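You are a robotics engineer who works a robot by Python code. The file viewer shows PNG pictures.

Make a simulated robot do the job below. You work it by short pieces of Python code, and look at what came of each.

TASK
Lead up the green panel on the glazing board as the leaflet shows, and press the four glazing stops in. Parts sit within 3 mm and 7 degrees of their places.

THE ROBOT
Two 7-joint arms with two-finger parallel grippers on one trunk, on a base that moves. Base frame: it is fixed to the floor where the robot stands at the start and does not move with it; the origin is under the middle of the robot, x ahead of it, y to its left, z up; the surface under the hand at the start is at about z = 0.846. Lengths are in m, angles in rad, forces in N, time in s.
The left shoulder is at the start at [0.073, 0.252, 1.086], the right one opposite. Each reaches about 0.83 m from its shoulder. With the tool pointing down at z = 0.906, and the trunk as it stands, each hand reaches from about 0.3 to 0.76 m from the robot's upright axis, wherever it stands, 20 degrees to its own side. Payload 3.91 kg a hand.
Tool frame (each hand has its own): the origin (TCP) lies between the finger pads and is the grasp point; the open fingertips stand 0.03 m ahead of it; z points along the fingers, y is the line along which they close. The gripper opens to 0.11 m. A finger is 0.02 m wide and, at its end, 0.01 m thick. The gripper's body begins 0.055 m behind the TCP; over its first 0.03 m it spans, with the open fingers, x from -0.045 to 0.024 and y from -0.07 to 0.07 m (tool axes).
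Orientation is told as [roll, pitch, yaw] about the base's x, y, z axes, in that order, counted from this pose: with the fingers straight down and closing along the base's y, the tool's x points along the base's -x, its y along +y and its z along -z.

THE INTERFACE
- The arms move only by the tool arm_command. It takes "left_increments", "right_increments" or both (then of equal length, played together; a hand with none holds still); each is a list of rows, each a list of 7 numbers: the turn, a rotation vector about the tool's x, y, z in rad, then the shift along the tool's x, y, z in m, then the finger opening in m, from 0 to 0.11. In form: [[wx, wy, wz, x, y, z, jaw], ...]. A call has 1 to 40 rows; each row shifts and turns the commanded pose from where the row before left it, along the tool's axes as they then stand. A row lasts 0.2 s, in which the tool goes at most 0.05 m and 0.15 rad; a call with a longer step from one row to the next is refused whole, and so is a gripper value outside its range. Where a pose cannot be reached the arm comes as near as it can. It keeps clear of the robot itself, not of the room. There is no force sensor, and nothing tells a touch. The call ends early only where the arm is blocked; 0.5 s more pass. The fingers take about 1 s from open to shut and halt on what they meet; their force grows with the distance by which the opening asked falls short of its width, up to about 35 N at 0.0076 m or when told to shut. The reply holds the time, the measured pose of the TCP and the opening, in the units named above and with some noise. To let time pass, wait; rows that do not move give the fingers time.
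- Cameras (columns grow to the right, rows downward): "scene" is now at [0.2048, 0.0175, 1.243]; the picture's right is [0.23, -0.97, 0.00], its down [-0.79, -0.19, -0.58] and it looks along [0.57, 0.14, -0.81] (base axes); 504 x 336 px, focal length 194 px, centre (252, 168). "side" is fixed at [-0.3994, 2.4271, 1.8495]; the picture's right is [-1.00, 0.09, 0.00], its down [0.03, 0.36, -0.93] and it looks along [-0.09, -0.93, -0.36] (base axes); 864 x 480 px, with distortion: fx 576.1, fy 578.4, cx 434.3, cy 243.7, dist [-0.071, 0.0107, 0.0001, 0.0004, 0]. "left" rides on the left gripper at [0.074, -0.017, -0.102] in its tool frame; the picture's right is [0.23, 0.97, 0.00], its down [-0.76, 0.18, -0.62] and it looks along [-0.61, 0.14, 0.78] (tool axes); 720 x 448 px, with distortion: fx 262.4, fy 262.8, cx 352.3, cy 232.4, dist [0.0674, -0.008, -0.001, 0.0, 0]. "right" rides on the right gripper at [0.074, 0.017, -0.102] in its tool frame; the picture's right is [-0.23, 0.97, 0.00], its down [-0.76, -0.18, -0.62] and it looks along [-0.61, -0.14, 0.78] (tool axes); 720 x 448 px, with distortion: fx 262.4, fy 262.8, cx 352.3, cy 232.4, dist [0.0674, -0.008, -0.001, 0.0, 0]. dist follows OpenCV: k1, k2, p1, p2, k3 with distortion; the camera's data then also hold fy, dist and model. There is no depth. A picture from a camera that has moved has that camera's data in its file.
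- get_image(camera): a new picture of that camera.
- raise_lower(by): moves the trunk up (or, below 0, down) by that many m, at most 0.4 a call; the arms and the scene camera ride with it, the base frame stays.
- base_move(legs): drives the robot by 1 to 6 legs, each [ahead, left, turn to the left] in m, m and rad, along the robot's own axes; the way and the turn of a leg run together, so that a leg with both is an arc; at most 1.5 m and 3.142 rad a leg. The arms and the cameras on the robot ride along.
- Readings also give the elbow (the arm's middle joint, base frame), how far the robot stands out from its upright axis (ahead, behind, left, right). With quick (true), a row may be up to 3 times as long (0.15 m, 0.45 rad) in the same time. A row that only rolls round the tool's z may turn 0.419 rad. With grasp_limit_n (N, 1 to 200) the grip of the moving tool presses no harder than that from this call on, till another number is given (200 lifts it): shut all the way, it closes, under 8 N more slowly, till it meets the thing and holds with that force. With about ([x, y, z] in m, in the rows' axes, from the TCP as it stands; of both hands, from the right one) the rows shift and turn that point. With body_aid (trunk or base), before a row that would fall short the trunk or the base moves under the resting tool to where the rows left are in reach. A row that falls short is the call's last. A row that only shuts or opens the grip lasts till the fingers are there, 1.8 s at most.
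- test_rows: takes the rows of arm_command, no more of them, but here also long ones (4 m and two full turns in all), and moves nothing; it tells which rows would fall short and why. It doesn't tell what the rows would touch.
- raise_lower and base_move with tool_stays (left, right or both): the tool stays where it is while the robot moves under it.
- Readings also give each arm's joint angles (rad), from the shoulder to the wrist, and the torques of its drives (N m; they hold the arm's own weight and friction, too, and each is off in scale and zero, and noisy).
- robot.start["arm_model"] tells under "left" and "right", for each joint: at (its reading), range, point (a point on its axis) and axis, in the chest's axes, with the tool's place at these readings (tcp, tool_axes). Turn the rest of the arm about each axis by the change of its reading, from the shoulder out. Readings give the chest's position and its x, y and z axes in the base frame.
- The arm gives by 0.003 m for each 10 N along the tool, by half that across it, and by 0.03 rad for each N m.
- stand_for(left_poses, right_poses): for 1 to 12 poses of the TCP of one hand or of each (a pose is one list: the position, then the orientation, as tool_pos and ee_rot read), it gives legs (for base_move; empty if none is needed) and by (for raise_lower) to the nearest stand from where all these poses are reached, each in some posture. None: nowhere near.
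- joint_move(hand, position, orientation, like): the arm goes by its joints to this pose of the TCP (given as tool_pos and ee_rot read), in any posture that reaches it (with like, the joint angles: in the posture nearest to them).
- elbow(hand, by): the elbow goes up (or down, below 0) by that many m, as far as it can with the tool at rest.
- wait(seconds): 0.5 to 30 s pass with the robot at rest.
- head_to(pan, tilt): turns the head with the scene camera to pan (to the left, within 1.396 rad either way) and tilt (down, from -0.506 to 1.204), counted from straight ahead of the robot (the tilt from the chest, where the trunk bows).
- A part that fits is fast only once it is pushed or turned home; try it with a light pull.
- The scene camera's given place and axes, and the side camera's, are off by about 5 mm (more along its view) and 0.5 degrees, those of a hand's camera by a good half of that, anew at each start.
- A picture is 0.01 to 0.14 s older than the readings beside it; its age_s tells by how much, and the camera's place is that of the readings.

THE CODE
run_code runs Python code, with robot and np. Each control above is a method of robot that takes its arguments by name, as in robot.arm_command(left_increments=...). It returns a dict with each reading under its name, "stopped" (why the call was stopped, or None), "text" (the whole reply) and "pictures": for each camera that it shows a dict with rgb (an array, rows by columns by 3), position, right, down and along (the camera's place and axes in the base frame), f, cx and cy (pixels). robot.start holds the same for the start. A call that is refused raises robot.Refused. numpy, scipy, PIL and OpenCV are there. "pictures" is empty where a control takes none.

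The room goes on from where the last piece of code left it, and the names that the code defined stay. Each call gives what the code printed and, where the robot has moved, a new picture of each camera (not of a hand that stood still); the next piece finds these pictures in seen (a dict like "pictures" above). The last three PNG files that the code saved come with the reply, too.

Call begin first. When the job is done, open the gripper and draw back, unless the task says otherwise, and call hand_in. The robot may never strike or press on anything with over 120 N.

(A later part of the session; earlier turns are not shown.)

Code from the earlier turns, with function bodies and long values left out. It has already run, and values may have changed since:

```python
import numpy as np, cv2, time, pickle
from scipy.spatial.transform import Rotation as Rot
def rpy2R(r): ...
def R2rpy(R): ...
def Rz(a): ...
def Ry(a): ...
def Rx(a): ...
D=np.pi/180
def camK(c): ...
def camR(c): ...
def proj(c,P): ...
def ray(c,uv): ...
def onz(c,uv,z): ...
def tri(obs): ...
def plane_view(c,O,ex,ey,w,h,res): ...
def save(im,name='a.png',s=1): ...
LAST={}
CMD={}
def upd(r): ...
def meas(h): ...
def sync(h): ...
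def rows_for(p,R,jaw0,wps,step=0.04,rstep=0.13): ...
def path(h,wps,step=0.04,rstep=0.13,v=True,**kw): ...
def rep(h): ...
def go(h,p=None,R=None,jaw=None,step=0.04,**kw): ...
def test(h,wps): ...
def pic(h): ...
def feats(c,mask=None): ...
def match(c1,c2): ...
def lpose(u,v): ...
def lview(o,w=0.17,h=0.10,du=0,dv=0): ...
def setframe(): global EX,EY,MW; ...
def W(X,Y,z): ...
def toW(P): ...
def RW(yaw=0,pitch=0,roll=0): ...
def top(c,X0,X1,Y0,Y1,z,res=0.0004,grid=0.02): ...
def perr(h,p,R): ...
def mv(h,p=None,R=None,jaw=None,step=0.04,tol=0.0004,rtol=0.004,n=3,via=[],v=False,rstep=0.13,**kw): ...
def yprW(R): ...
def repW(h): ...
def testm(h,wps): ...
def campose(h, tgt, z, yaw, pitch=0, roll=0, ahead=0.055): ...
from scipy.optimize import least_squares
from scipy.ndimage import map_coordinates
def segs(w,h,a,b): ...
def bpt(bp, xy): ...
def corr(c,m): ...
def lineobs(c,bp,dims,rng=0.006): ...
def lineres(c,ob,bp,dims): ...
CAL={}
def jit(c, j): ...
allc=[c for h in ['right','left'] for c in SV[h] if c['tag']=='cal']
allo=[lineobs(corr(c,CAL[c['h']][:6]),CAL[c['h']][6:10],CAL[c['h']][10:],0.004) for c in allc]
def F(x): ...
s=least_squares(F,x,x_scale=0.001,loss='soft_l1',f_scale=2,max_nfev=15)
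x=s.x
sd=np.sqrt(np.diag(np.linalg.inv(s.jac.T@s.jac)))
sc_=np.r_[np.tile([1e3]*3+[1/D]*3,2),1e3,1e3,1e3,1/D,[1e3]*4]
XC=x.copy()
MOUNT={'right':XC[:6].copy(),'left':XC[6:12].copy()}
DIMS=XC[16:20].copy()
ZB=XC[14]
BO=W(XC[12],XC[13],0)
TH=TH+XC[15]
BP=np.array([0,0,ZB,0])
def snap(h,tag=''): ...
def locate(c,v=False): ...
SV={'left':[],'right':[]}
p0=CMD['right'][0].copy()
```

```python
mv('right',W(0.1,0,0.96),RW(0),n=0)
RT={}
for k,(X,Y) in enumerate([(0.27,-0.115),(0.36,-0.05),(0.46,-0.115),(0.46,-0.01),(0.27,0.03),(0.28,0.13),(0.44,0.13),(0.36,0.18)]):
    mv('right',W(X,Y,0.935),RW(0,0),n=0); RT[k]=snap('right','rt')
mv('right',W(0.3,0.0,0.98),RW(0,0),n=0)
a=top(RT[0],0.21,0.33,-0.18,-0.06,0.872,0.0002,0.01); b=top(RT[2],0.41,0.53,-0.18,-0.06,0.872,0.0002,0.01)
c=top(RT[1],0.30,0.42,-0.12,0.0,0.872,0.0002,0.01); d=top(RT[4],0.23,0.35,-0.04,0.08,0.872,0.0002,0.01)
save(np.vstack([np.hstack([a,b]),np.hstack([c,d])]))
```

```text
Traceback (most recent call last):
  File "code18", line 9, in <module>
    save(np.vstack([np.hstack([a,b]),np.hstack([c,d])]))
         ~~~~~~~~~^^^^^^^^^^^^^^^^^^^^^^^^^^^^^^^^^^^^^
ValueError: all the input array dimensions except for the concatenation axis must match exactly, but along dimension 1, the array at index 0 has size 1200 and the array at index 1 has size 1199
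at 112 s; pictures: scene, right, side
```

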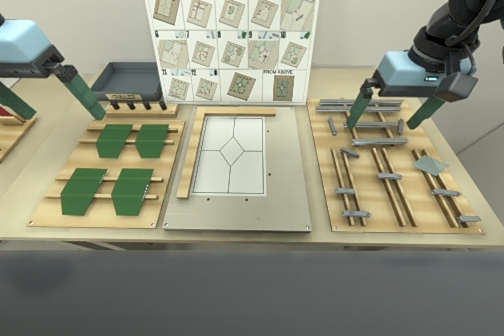

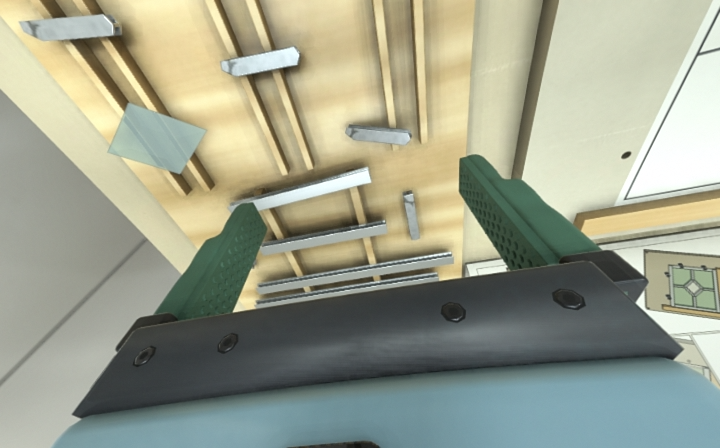

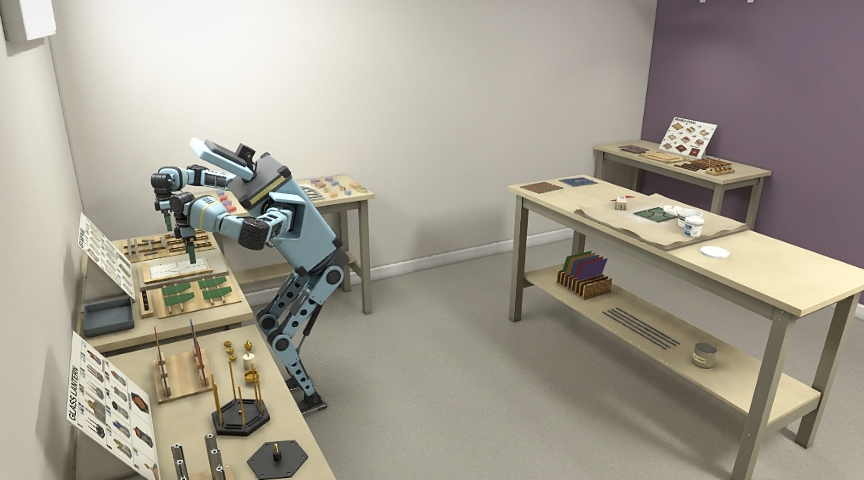

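```python
def plane_view(c,O,ex,ey,w,h,res):
    u,v=np.meshgrid(np.arange(int(round(w/res))),np.arange(int(round(h/res))))
    P=np.asarray(O)+u[...,None]*res*np.asarray(ex)+v[...,None]*res*np.asarray(ey)
    m=proj(c,P).astype(np.float32)
    return cv2.remap(c['rgb'],m[...,0],m[...,1],cv2.INTER_CUBIC)
def tile(ims,n):
    H=max(i.shape[0] for i in ims); Wd=max(i.shape[1] for i in ims)
    ims=[np.pad(i,((0,H-i.shape[0]+2),(0,Wd-i.shape[1]+2),(0,0))) for i in ims]
    while len(ims)%n: ims.append(ims[0]*0)
    return np.vstack([np.hstack(ims[i:i+n]) for i in range(0,len(ims),n)])
def tp(c,X,Y,z,w=0.08,h=0.04,res=0.00015,grid=0.01): return top(c,X-w/2,X+w/2,Y-h/2,Y+h/2,z,res,grid)
ims=[tp(RT[0],0.26,-0.15,0.872),tp(RT[0],0.25,-0.10,0.872),tp(RT[2],0.475,-0.155,0.872),tp(RT[2],0.46,-0.10,0.872),tp(RT[1],0.36,-0.065,0.872),tp(RT[4],0.285,0.0,0.868),np.rot90(tp(RT[5],0.265,0.09,0.858,0.04,0.08)),np.rot90(tp(RT[6],0.445,0.09,0.858,0.04,0.08))]
save(tile(ims,2))
```

```text
at 112 s; pictures: a.png
```

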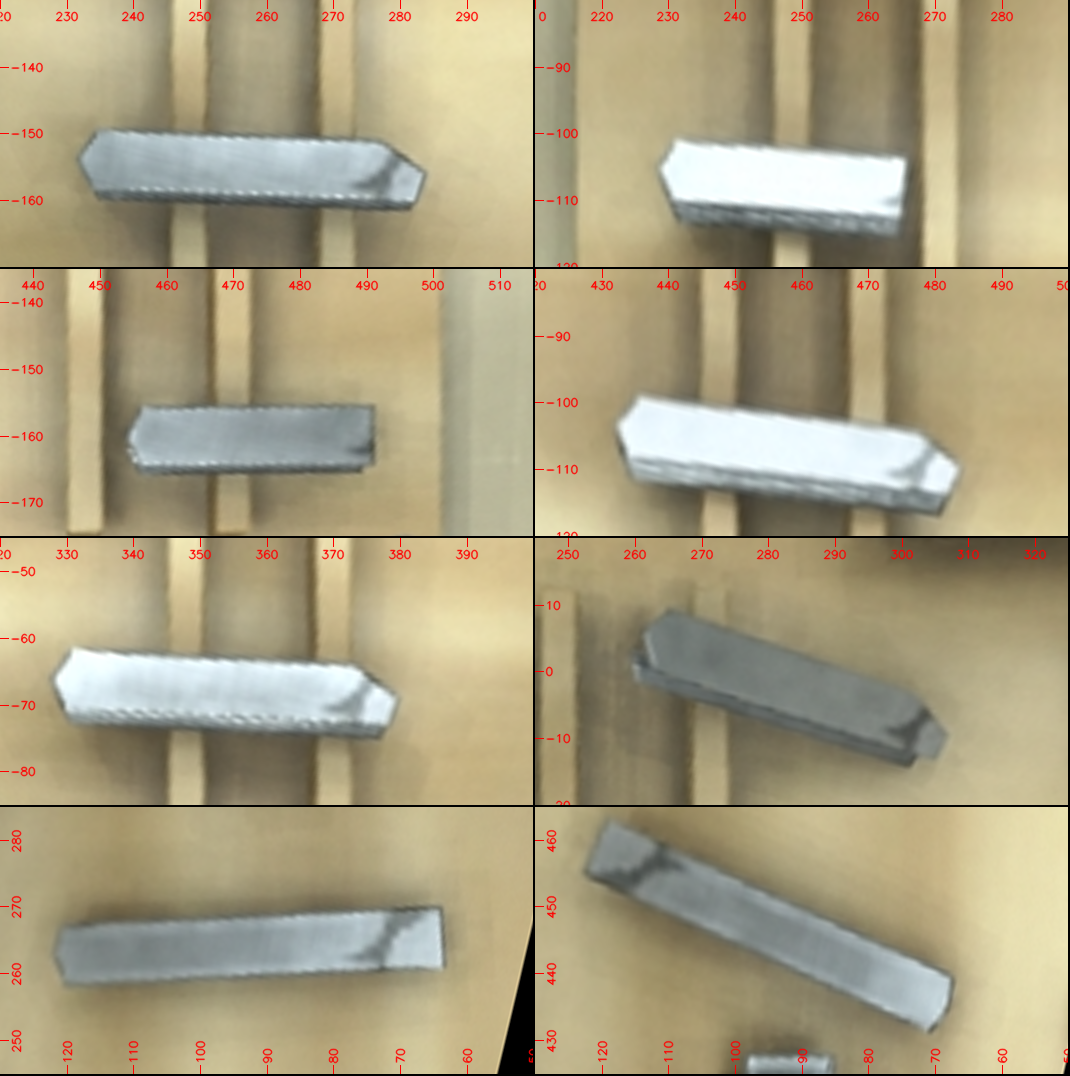

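```python
wp=[(W(0.30,0.0,0.96),RW(0,-50)),(W(0.30,0.06,0.925),RW(0,-50)),(W(0.30,-0.02,0.925),RW(0,-50)),(W(0.27,-0.02,0.94),RW(-55,-50)),(W(0.27,0.02,0.925),RW(-55,-50))]
print(testm('right',wp))
OB=[]
for p,R in wp[:3]:
    mv('right',p,R,n=0); OB.append(snap('right','ob'))
def crop(c,P,w=60,h=40,s=6,up=True):
    # virtual upright pinhole view centred on P; w,h in mm at the distance of P
    d=P-c['position']; d/=np.linalg.norm(d); ex=np.cross(d,[0,0,1]); ex/=np.linalg.norm(ex); ey=np.cross(d,ex)
    return plane_view(c,P-ex*w/2e3-ey*h/2e3,ex,ey,w/1e3,h/1e3,0.001/s)
save(tile([crop(OB[1],W(0.28,0.07,0.86),80,50,8),crop(OB[2],W(0.29,0.01,0.865),80,50,8)],2))
```

```text
right hand would fall short: row 3, 4 (row 3: joint 4 at its end (1 is at the shoulder); short by 0.01 m and 0.0 rad; another posture of the arm reaches the last pose; with body_aid the robot looks for a place from which the rows are in reach)
FAR OFF
right at [ 0.587  -0.1523  0.9285] rpy [  0.1 -49.8  23.5] err mm [12.5  6.6  3.5] deg [0.01 0.17 0.31] gap 0.1099
t: 115.5
left_tool_pos: [0.3316, 0.355, 1.0305]
left_ee_rot: [0.007, -0.003, 0.419]
left_finger_gap: 0.1098
left_joint angles: [2.402, 1.093, -1.492, 1.969, -1.318, 1.829, -2.234]
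left_joint torques: [16.97, -2.75, 6.99, -1.18, -0.05, 0.07, 0.19]
left_elbow: [0.0567, 0.4685, 1.1367]
right_tool_pos: [0.587, -0.1523, 0.9285]
right_ee_rot: [0.002, -0.87, 0.411]
right_finger_gap: 0.1099
right_joint an
Traceback (most recent call last):
  File "code20", line 6, in <module>
    mv('right',p,R,n=0); OB.append(snap('right','ob'))
    ~~^^^^^^^^^^^^^^^^^
RuntimeError: short
at 115 s; pictures: scene, right, side
```

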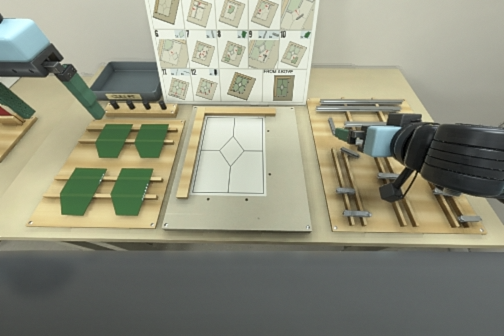

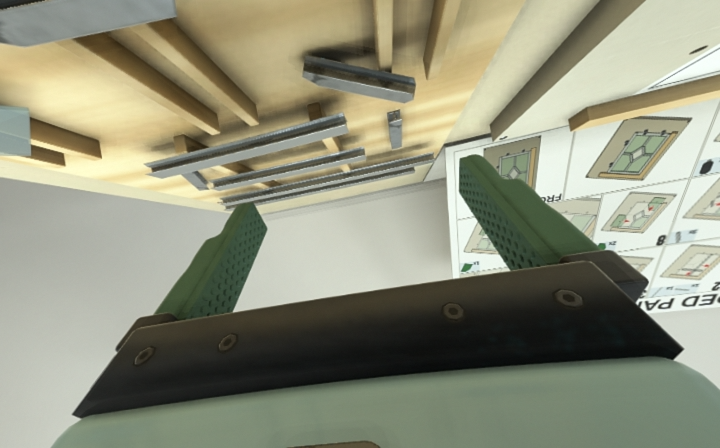

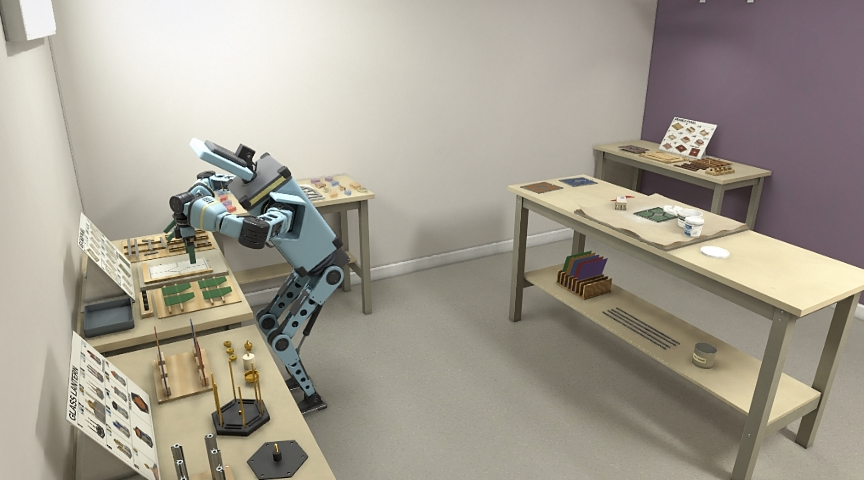

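```python
OB.append(snap('right','ob'))
def crop(c,P,w=60,h=40,s=6):
    d=P-c['position']; d/=np.linalg.norm(d); ex=np.cross(d,[0,0,1]); ex/=np.linalg.norm(ex); ey=np.cross(d,ex)
    return plane_view(c,P-ex*w/2e3-ey*h/2e3,ex,ey,w/1e3,h/1e3,0.001/s)
_mv=mv
def mv(h,p=None,R=None,jaw=None,via=[],n=0,check=True,**kw):
    p=CMD[h][0] if p is None else np.array(p,float); R=CMD[h][1] if R is None else R
    if check:
        t=testm(h,[w[:2] for w in via]+[(p,R)])
        if not t.startswith('every'): print(t); raise RuntimeError('not in reach')
    return _mv(h,p,R,jaw,via=via,n=n,**kw)
save(tile([crop(OB[1],W(0.285,0.06,0.86),80,50,9),crop(OB[2],W(0.285,0.01,0.865),80,50,9),crop(OB[1],W(0.43,0.05,0.865),80,50,9),crop(OB[1],W(0.26,0.15,0.865),80,50,9)],2))
```

```text
at 115 s; pictures: a.png
```

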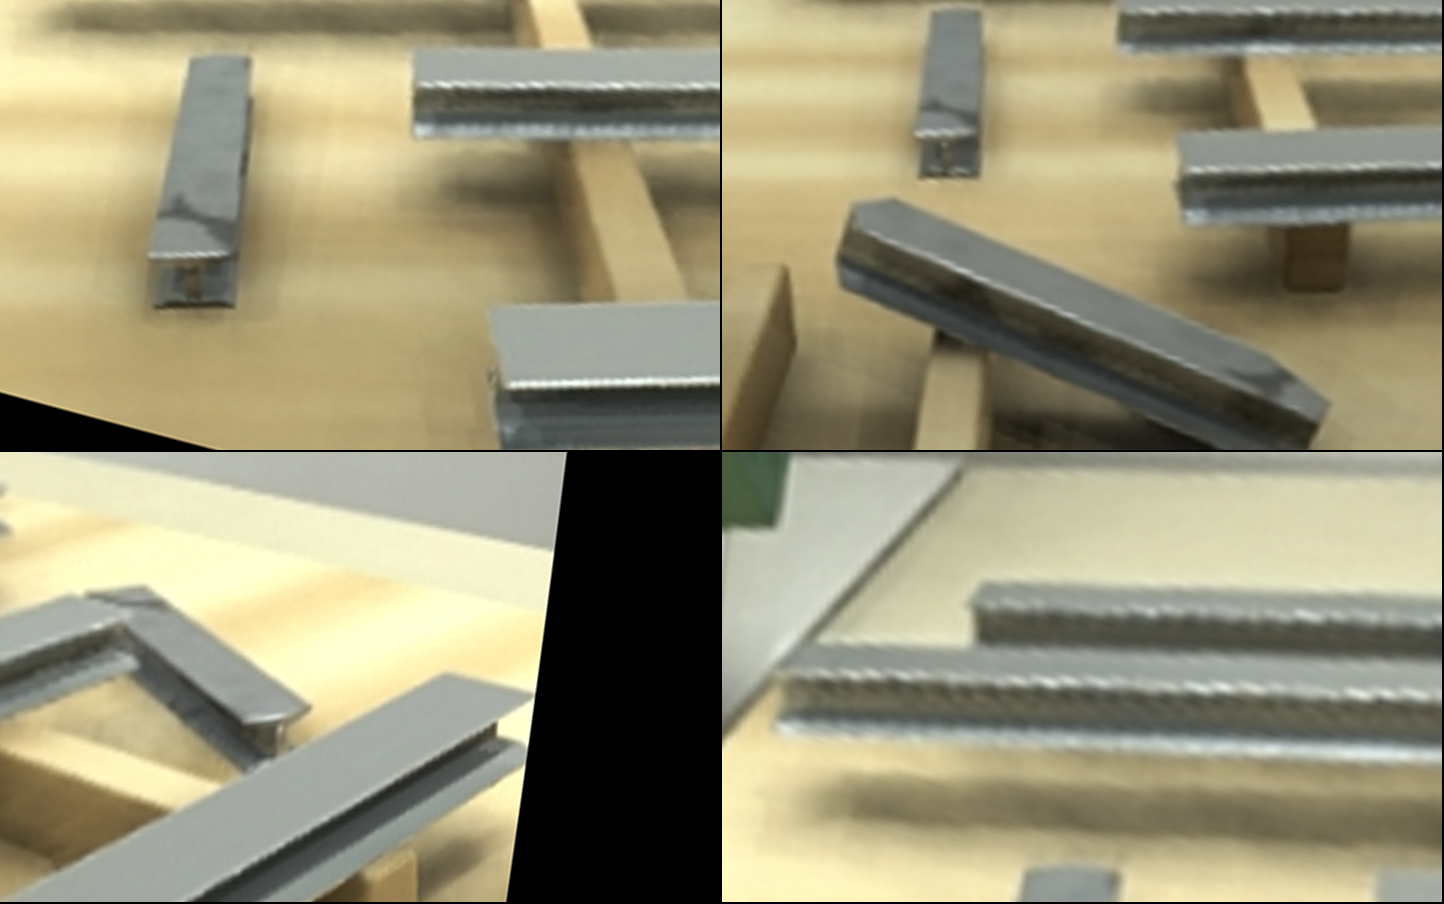

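```python
mv('right',W(0.30,0.0,0.99),RW(0,-20)); mv('right',W(0.30,0.0,0.99),RW(0,0))
def sweep(cs,X,Y,w=0.012,h=0.012,zs=np.arange(0.845,0.885,0.0005)):
    sc=[]
    for z in zs:
        ps=[]
        for c in cs:
            a=top(c,X-w/2,X+w/2,Y-h/2,Y+h/2,z,0.0004,0).astype(float)
            a=(a[...,0]-a[...,2])/(a.sum(2)+30); a-=a.mean(); a/=np.linalg.norm(a)+1e-9; ps.append(a.ravel())
        ps=np.array(ps); M=ps@ps.T; sc.append((M.sum()-len(cs))/(len(cs)*(len(cs)-1)))
    i=np.argmax(sc); return round(zs[i],4),round(sc[i],2)
def ztri(obs): 
    P,e=tri([(c,proj(c,W(X*1e-3,Y*1e-3,z))) for c,X,Y,z in obs]); return np.round(toW(P)*1e3,1),e
save(tile([top(RT[5],0.21,0.51,0.0,0.21,0.868,0.0004),top(RT[6],0.21,0.51,0.0,0.21,0.868,0.0004),top(RT[7],0.21,0.51,0.0,0.21,0.868,0.0004),top(RT[3],0.36,0.51,-0.095,0.01,0.868,0.0002,0.01)],2))
```

```text
at 118 s; pictures: scene, right, side, a.png
```

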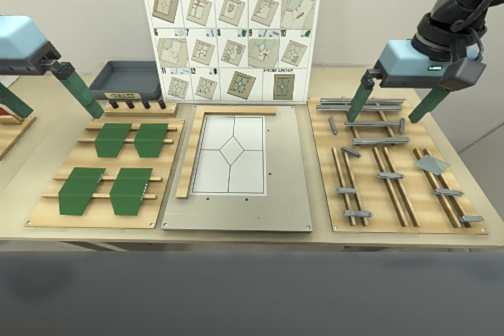

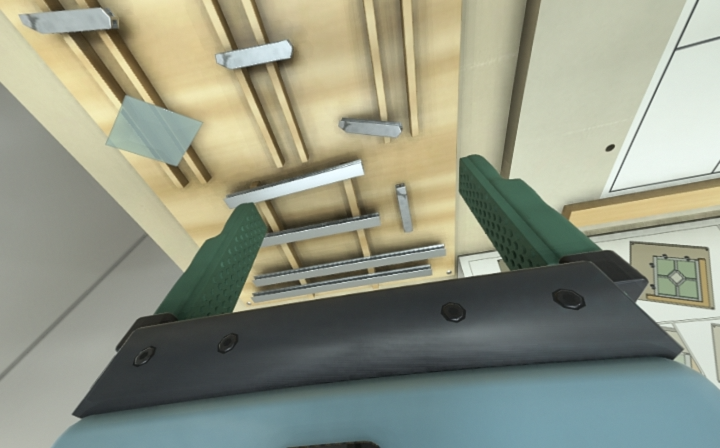

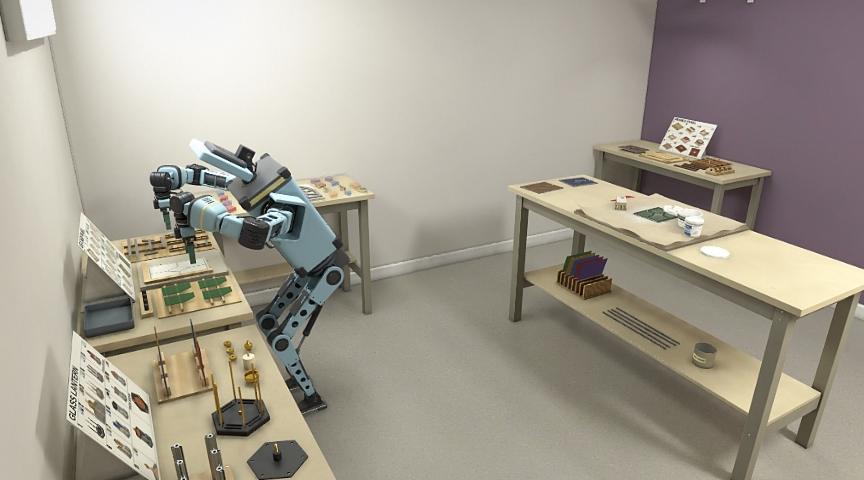

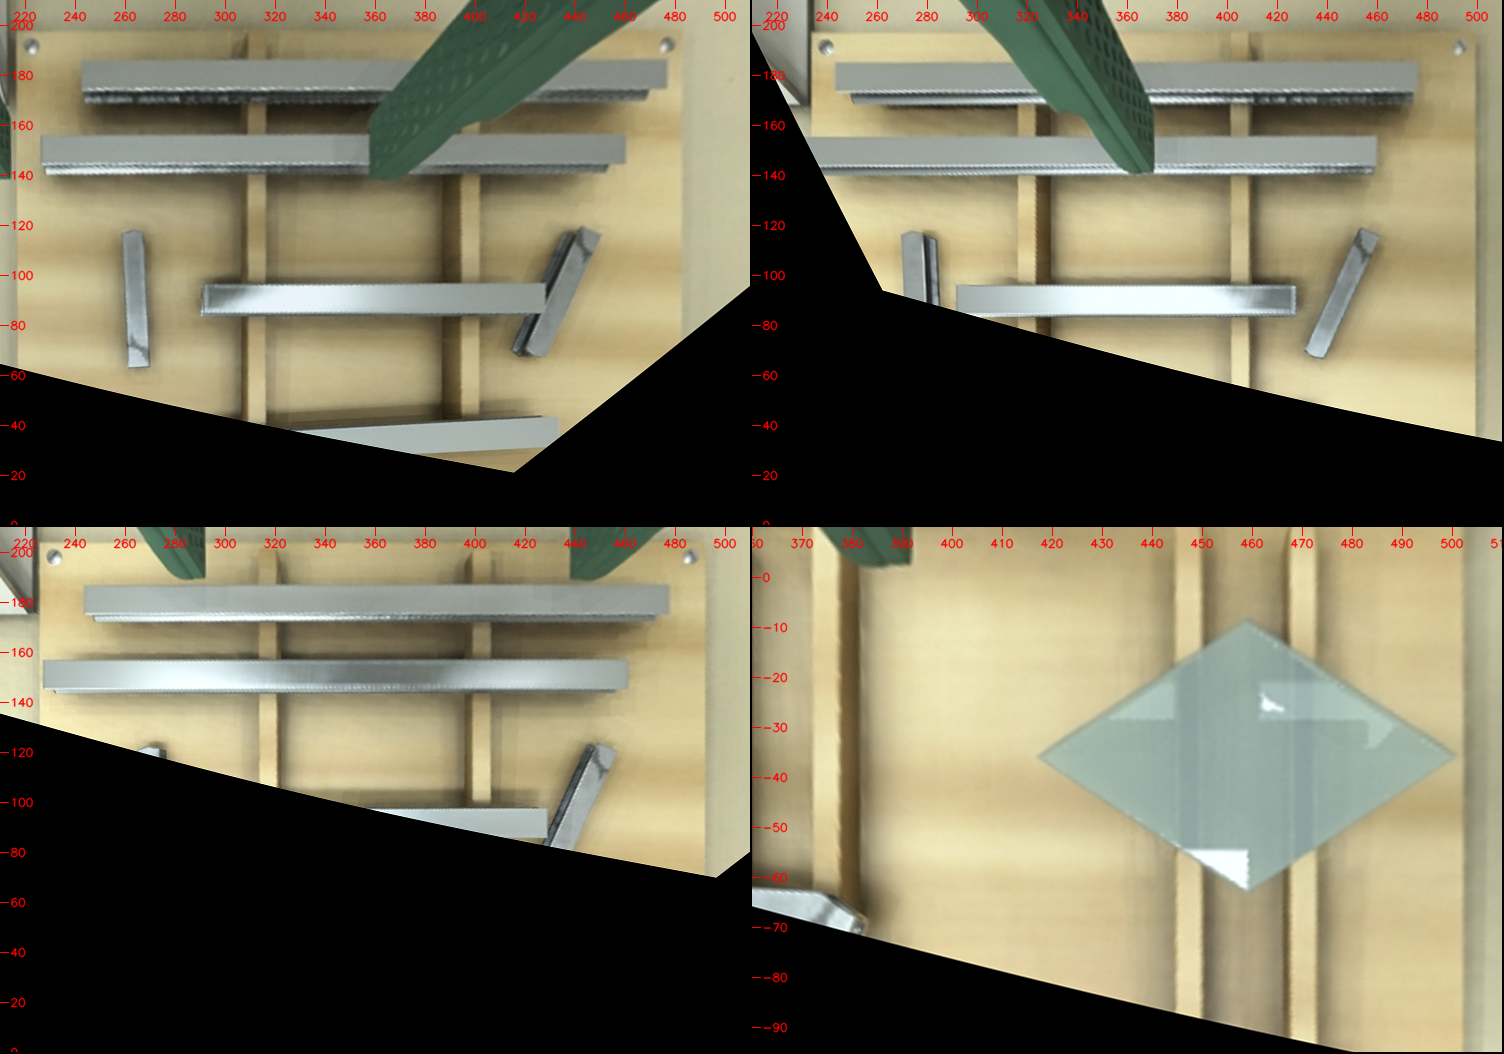

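```python
def rel(h,d,R=None,jaw=None,step=0.04,**kw):
    """shift the commanded pose by d (mm, W axes), no feedback"""
    return go(h,CMD[h][0]+MW@np.array(d,float)*1e-3,R,jaw,step=step,v=False,**kw)
def touchtest(h,X,Y):
    mv(h,W(X,Y,0.93),RW(0),jaw=0.08); mv(h,W(X,Y,0.895),RW(0),step=0.015)
    for i in range(11):
        c=snap(h); c2=locate(c)
        print('cmd %.1f meas %.1f cam %.2f'%(CMD[h][0][2]*1e3,c['tp'][2]*1e3,c2['tp'][2]*1e3),np.round(toW(c2['tp'])[:2]*1e3,1),np.round(yprW(c2['tR']),2),LAST[h+'_joint torques'][:4])
        if i<10: rel(h,(0,0,-1))
    rel(h,(0,0,30)); return c2
cR=touchtest('right',0.0,0.02)
save(cR['rgb'],'a.png',2)
```

```text
cmd 895.0 meas 894.7 cam 894.67 [ 0.2 20.3] [ 0.23 -0.22  0.32] [17.47, -0.11, 7.93, 0.41]
cmd 894.0 meas 894.9 cam 894.27 [ 1.3 20.7] [ 0.21 -0.2   0.36] [17.54, 0.69, 7.86, 0.89]
cmd 893.0 meas 893.2 cam 893.58 [ 0.2 21. ] [ 0.23 -0.15  0.32] [17.51, 0.45, 7.95, 0.85]
cmd 892.0 meas 891.5 cam 892.12 [ 1.  20.2] [ 0.01 -0.16  0.36] [17.61, 0.56, 8.0, 0.94]
cmd 891.0 meas 890.9 cam 889.85 [ 1.5 21.5] [ 0.23 -0.21  0.23] [17.74, 0.89, 8.0, 0.95]
cmd 890.0 meas 888.3 cam 888.45 [ 1.6 20.6] [ 0.28 -0.19  0.38] [17.72, 0.8, 7.75, 0.91]
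cmd 889.0 meas 888.6 cam 887.75 [ 1.4 21.4] [ 0.24 -0.21  0.41] [17.85, 0.24, 7.8, 0.64]
cmd 888.0 meas 888.6 cam 887.76 [ 1.4 21.5] [ 0.25 -0.21  0.29] [17.91, 0.13, 7.85, 0.71]
cmd 887.0 meas 888.6 cam 887.84 [ 1.3 21.5] [ 0.19 -0.15  0.36] [15.7, -0.07, 6.42, 0.56]
cmd 886.0 meas 888.4 cam 888.65 [ 2.1 20.2] [ 0.15 -0.2   0.09] [14.75, -0.07, 5.79, 0.39]
cmd 885.0 meas 888.3 cam 888.54 [ 1.9 20.2] [ 0.15 -0.2  -0.02] [14.5, -0.7, 5.5, 0.68]
at 126 s; pictures: scene, right, side, a.png
```

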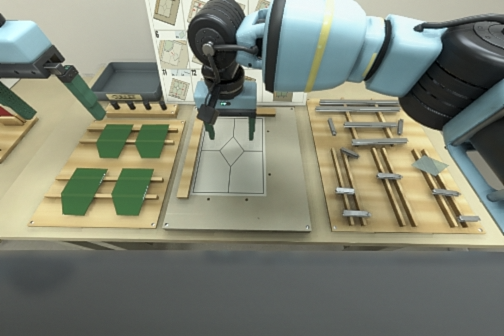

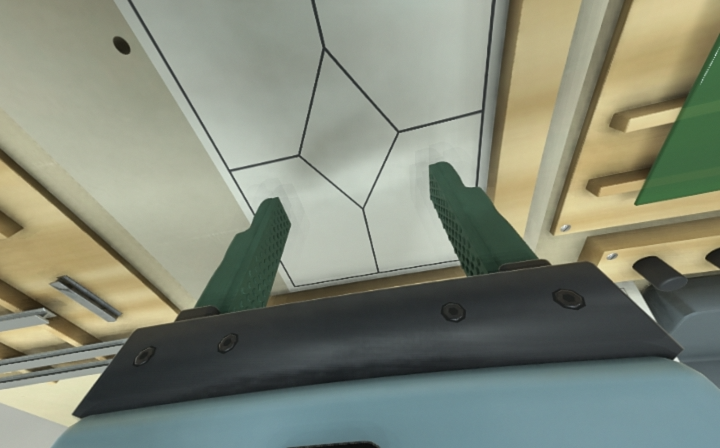

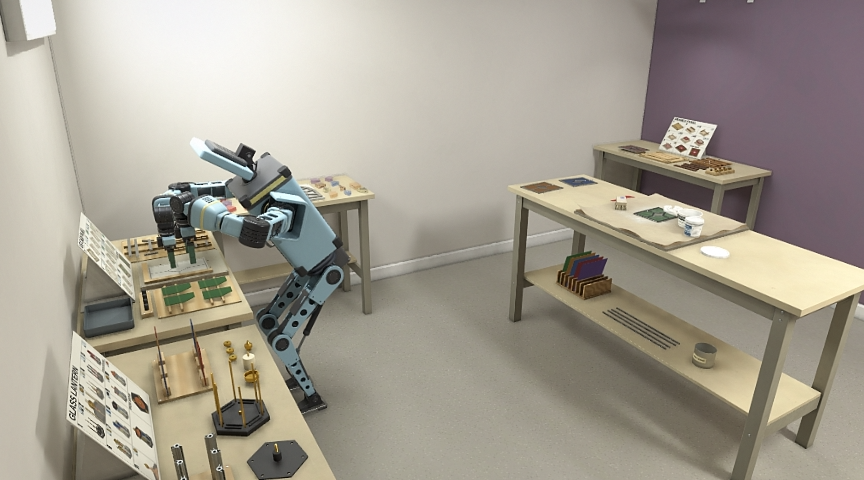

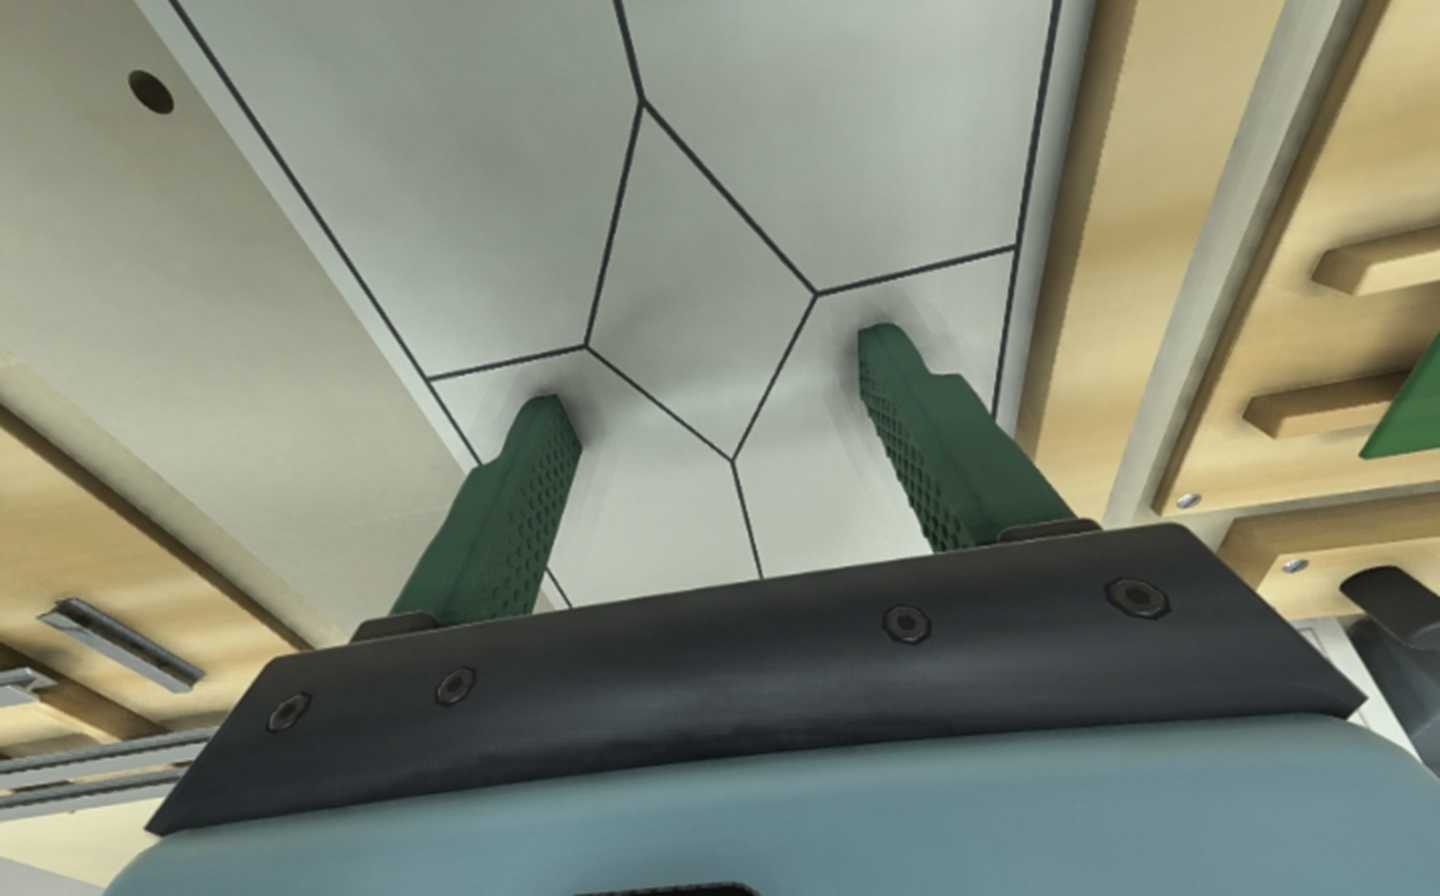

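```python
mv('right',W(0.30,-0.02,1.02),RW(0),jaw=0.11,via=[(W(0.05,0.0,0.96),RW(0))])
cL=touchtest('left',0.0,0.02)
def tipview(c,z=0.03,w=0.12,hh=0.05,res=0.0001):
    R=c['tR']; im=plane_view(c,c['tp']+R@np.array([-hh/2,w/2,z]),-R[:,1],R[:,0],w,hh,res).copy()
    g=c['gap']/2
    for s in (1,-1):
        x0=int((w/2-s*g)/res); x1=int((w/2-s*(g+0.01))/res)
        cv2.rectangle(im,(x0,int((hh/2-0.01)/res)),(x1,int((hh/2+0.01)/res)),(255,0,0),1)
    return im
save(tile([tipview(cR),tipview(cL)],1))
```

```text
cmd 895.0 meas 894.7 cam 894.12 [ 1.5 21.2] [-0.28  0.26 -0.29] [24.31, -0.91, 7.7, -0.48]
cmd 894.0 meas 894.1 cam 891.76 [ 0.9 22.6] [-0.26  0.26 -0.34] [24.02, -0.89, 7.68, -0.41]
cmd 893.0 meas 894.1 cam 891.67 [ 1.  22.5] [-0.26  0.26 -0.35] [24.43, -0.84, 7.69, -0.46]
cmd 892.0 meas 893.3 cam 892.96 [-0.2 19.5] [-0.34  0.3  -0.26] [24.15, -1.02, 7.72, -0.63]
cmd 891.0 meas 891.4 cam 891.01 [-0.  22.5] [-0.31  0.28 -0.29] [24.04, -0.99, 7.58, -0.55]
cmd 890.0 meas 890.7 cam 890.96 [-0.5 20.5] [-0.29  0.29 -0.27] [24.09, -1.04, 7.57, -0.54]
cmd 889.0 meas 888.8 cam 887.68 [ 1.2 22.4] [-0.32  0.29 -0.26] [25.04, -0.67, 7.9, -0.3]
cmd 888.0 meas 889.2 cam 889.03 [ 0.6 21.1] [-0.32  0.28 -0.32] [24.08, -0.56, 7.56, -0.4]
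cmd 887.0 meas 888.7 cam 887.99 [ 0.5 21.3] [-0.3   0.28 -0.29] [23.93, -0.98, 7.01, -0.61]
cmd 886.0 meas 888.2 cam 887.48 [ 0.6 21.8] [-0.29  0.16 -0.18] [23.24, -1.22, 6.78, -0.65]
cmd 885.0 meas 888.1 cam 887.66 [ 0.5 21.3] [-0.26  0.06 -0.03] [22.4, -1.09, 6.13, -0.17]
at 137 s; pictures: scene, right, left, side, a.png
```

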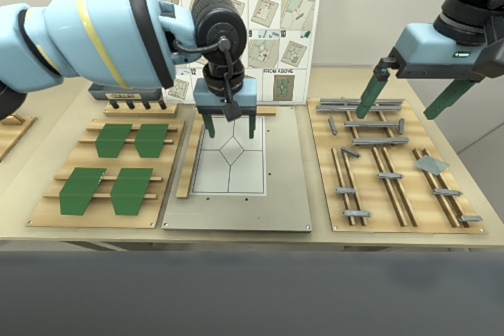

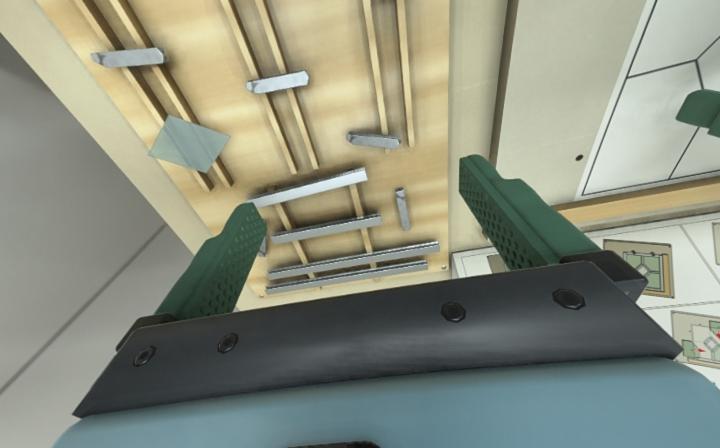

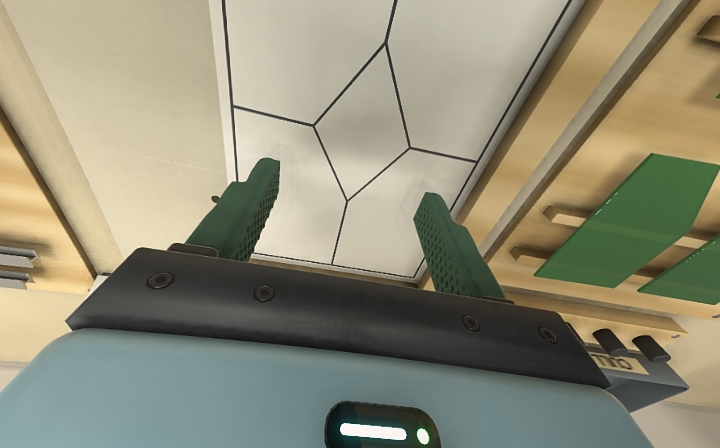

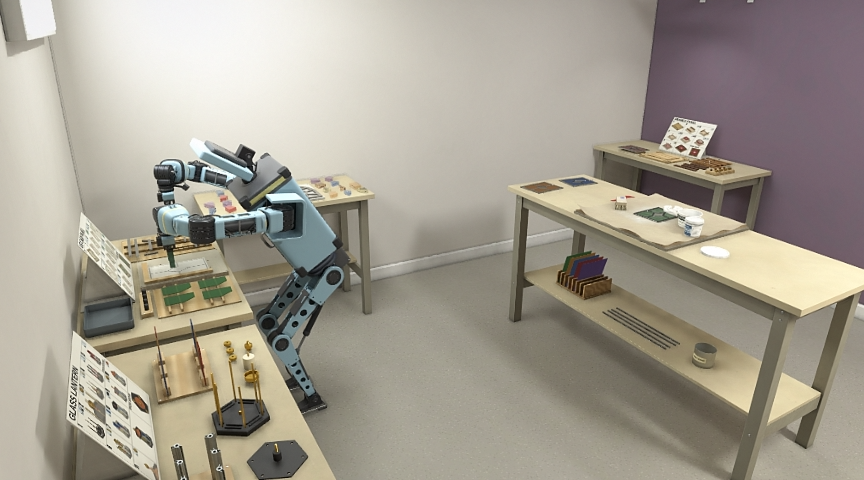

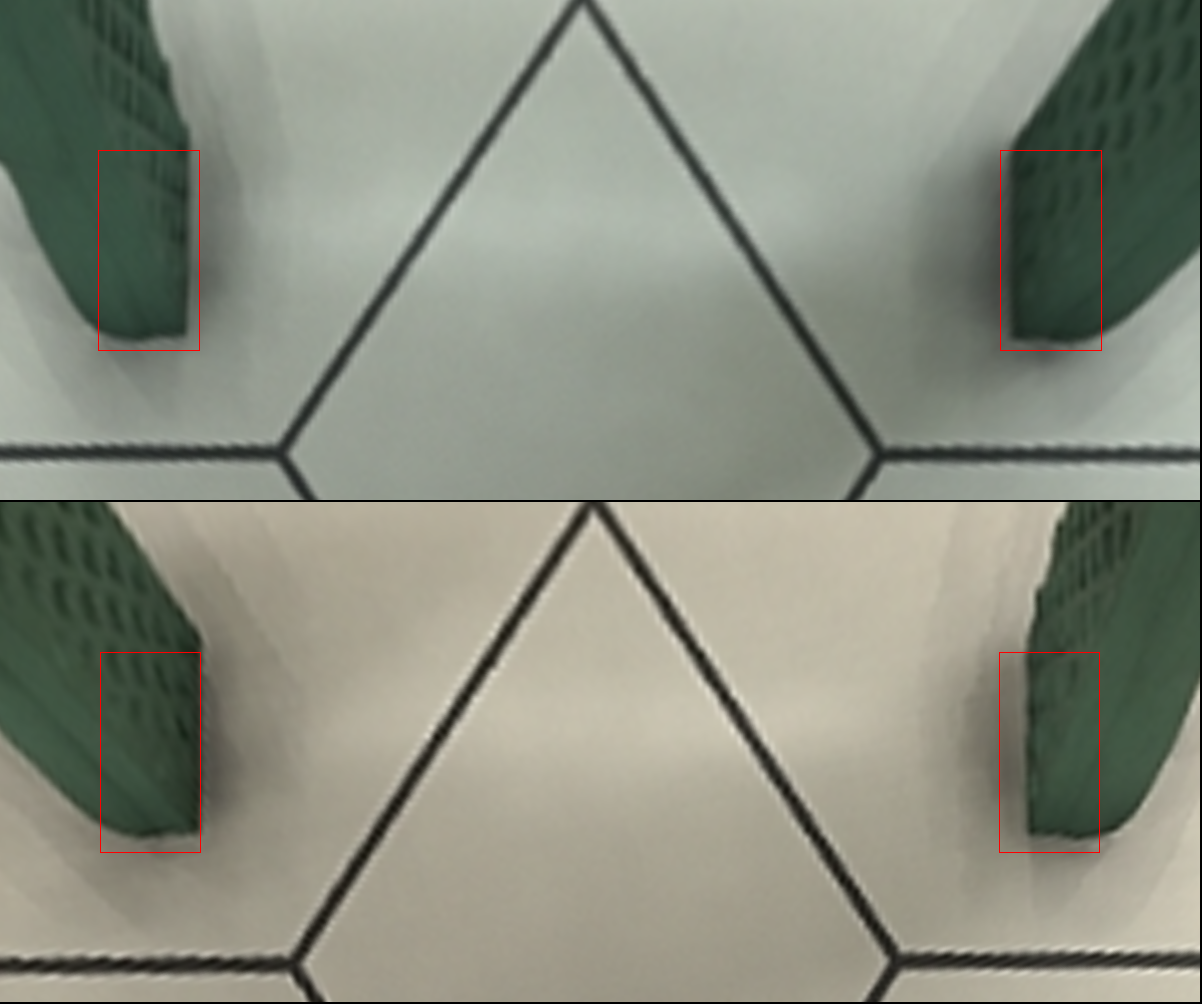

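```python
HL=RW(0,0,-90); HR=RW(0,0,90); HX,HY,HZ=0.05,-0.03,1.04
mv('left',W(-0.08,HY,1.0),RW(0),jaw=0.075)
mv('left',W(HX-0.028,HY,HZ),HL,via=[(W(-0.08,HY,HZ),HL)],v=True); print(LAST['left_joint angles'],toW(LAST['left_elbow']))
mv('right',W(HX+0.09,HY+0.04,HZ),HR,via=[(W(0.2,HY+0.04,HZ),HR)],jaw=0.09,v=True); print(LAST['right_joint angles'],toW(LAST['right_elbow']))
for dy in (0.045,0.035,0.03,0.025):
    print(dy,testm('right',[(W(HX+0.09,HY+dy,HZ),HR),(W(HX+0.024,HY+dy,HZ),HR)]))
```

```text
left W mm [  23.3  -28.8 1040.8] ypr [  0.2  -0.1 -90. ] err [1.3 1.2 0.8] [ 0.06 -0.01  0.22] gap 75.1
[1.602, 0.803, -1.07, 2.04, -0.728, 0.529, -2.616] [-0.4175 -0.1922  0.9709]
right W mm [ 141.2   12.8 1041.5] ypr [-0.2  0.2 90.1] err [1.2 2.8 1.5] [-0.17  0.07 -0.23] gap 89.6
[1.546, 0.883, -0.96, 1.915, -0.592, 0.705, -2.742] [ 0.5463 -0.1957  0.9693]
0.045 every row is in reach
0.035 every row is in reach
0.03 every row is in reach
0.025 every row is in reach
at 145 s; pictures: scene, right, left, side
```

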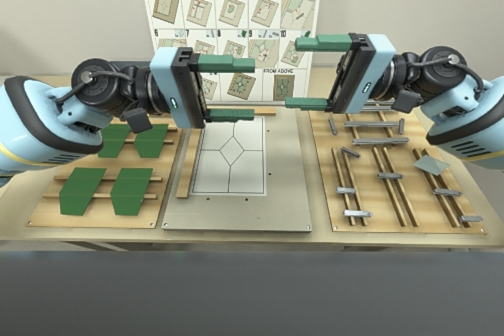

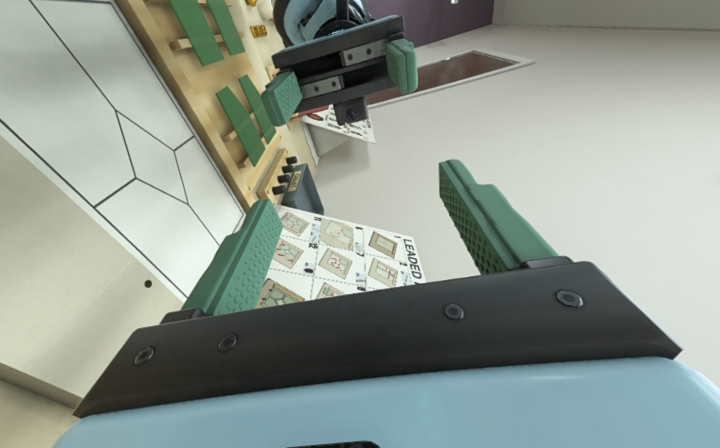

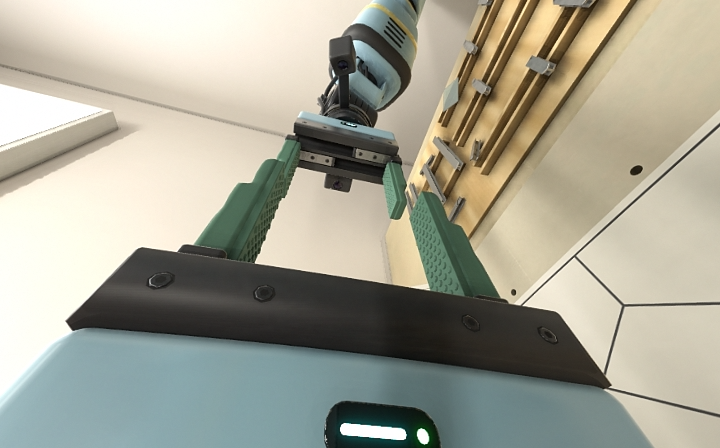

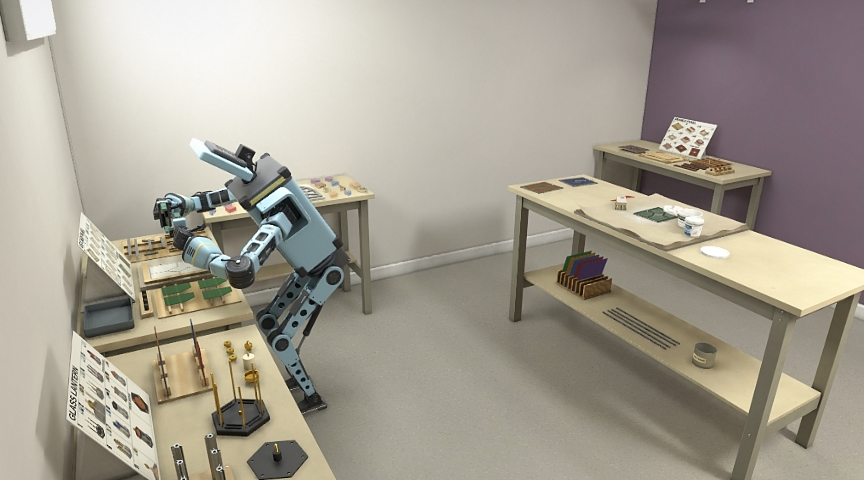

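```python
HZ=1.08
mv('left',W(HX-0.028,HY,HZ),HL,jaw=0.02); mv('right',W(HX+0.09,HY+0.028,HZ),HR,jaw=0.03)
mv('left',None,None,v=True)
mv('right',W(HX+0.024,HY+0.028,HZ),HR,step=0.015,v=True); repW('left')
a=snap('right'); b=snap('left')
mv('right',W(HX+0.06,HY+0.075,HZ),HR); mv('right',W(HX-0.02,HY+0.075,HZ),HR,jaw=0.11,step=0.02); c=snap('right')
mv('right',W(HX+0.09,HY+0.075,HZ),HR)
P=W(HX,HY+0.014,HZ)
save(tile([crop(a,P,70,60,8),crop(b,P,70,60,8),crop(c,W(HX-0.005,HY,HZ),70,60,8)],3))
print(toW(LAST['left_elbow']),toW(LAST['right_elbow']))
```

```text
left W mm [  22.8  -30.1 1079.8] ypr [ -0.3  -0.1 -90. ] err [ 0.8 -0.1 -0.2] [ 0.06  0.05 -0.29] gap 20.2
right W mm [  71.9   -2.6 1080.7] ypr [-0.2 -0.2 90.2] err [-2.1 -0.6  0.7] [ 0.17  0.18 -0.18] gap 30.2
left W mm [  22.7  -30.2 1079.9] ypr [ -0.3  -0.1 -90. ] err [ 0.7 -0.2 -0.1] [ 0.11  0.05 -0.29] gap 20.2
[-0.4212 -0.1872  0.9997] [ 0.5276 -0.1763  0.9936]
at 153 s; pictures: scene, right, left, side, a.png
```

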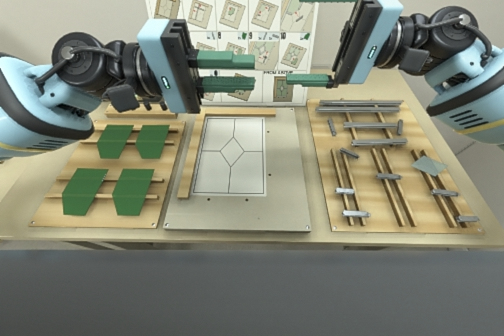

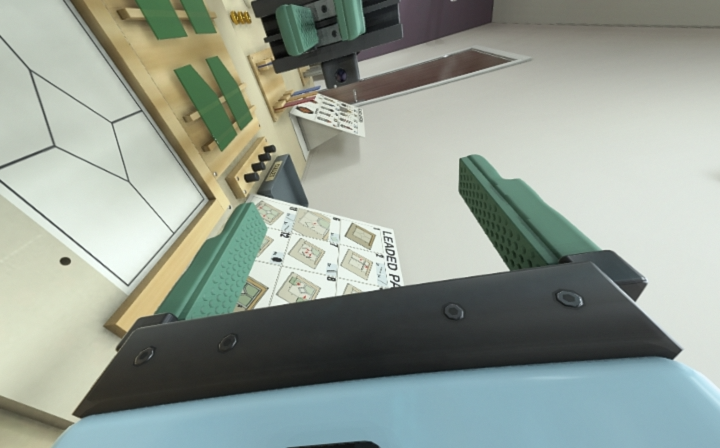

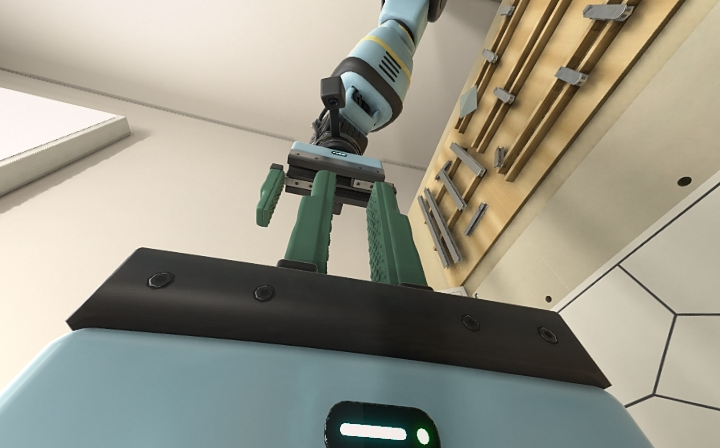

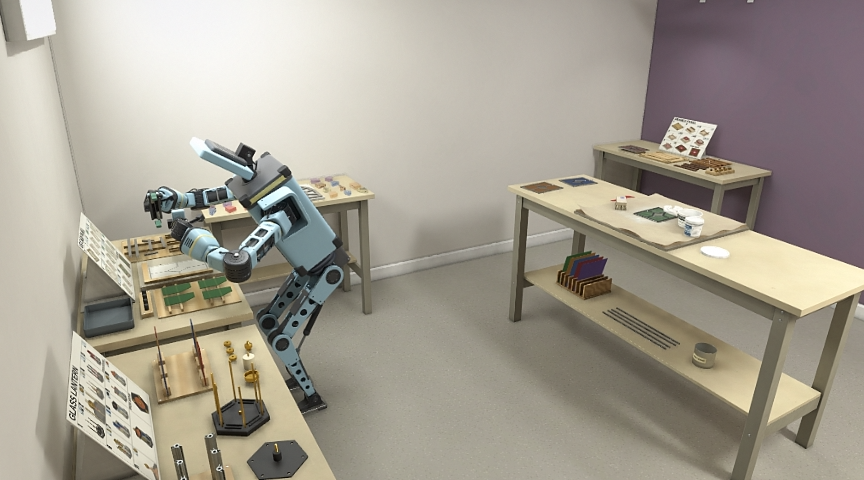

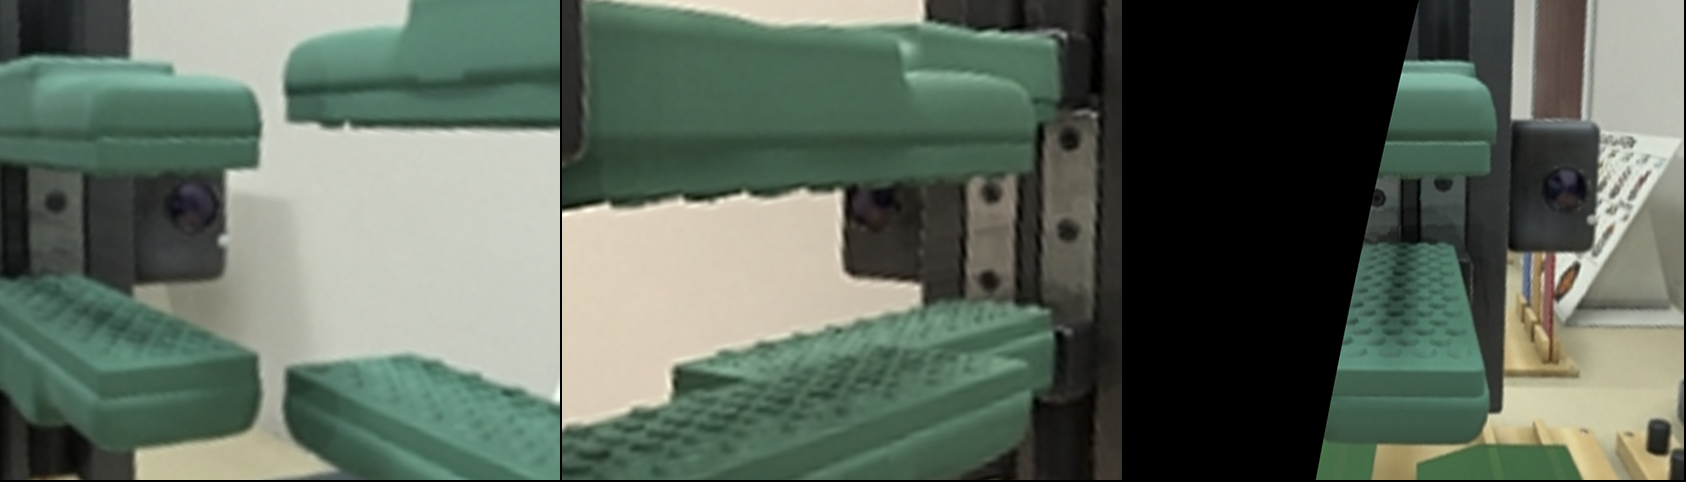

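```python
mv('right',W(0.25,0.0,1.05),RW(0),via=[(W(0.2,0.03,1.08),HR)])
mv('left',W(-0.27,-0.04,1.0),RW(0),via=[(W(-0.12,-0.03,1.08),HL),(W(-0.2,-0.03,1.05),RW(0))],jaw=0.11)
mv('right',W(0.344,0.151,0.915),RW(-90),jaw=0.021,via=[(W(0.33,0.10,0.97),RW(-90))],v=True)
c=snap('right')
def mark(im,X0,Y1,res,pts,col=(255,0,0),closed=True):
    q=np.array([[(x-X0)/res,(Y1-y)/res] for x,y in pts]); cv2.polylines(im,[np.round(q*16).astype(np.int32)],closed,col,1,cv2.LINE_AA,4); return im
def fingers(c,gap=None):
    gap=c['gap'] if gap is None else gap
    return [[toW(c['tp']+c['tR']@np.array([x,s*y,0.03]))[:2] for x,y in [(-.01,gap/2),(.01,gap/2),(.01,gap/2+.01),(-.01,gap/2+.01)]] for s in (1,-1)]
def view(c,X,Y,z,w=0.12,h=0.08,res=0.0002,polys=[],fing=False,grid=0.01):
    im=tp(c,X,Y,z,w,h,res,grid)
    for p in polys: mark(im,X-w/2,Y+h/2,res,p,(255,0,255))
    if fing:
        for p in fingers(c): mark(im,X-w/2,Y+h/2,res,p,(255,0,0))
    return im
save(view(c,0.344,0.16,0.868,0.2,0.08,fing=True))
```

```text
right W mm [343.9 148.9 912.8] ypr [-89.9  -0.3  -0.2] err [-0.1 -2.1 -2.2] [-0.23 -0.29  0.1 ] gap 20.8
at 164 s; pictures: scene, right, left, side, a.png
```

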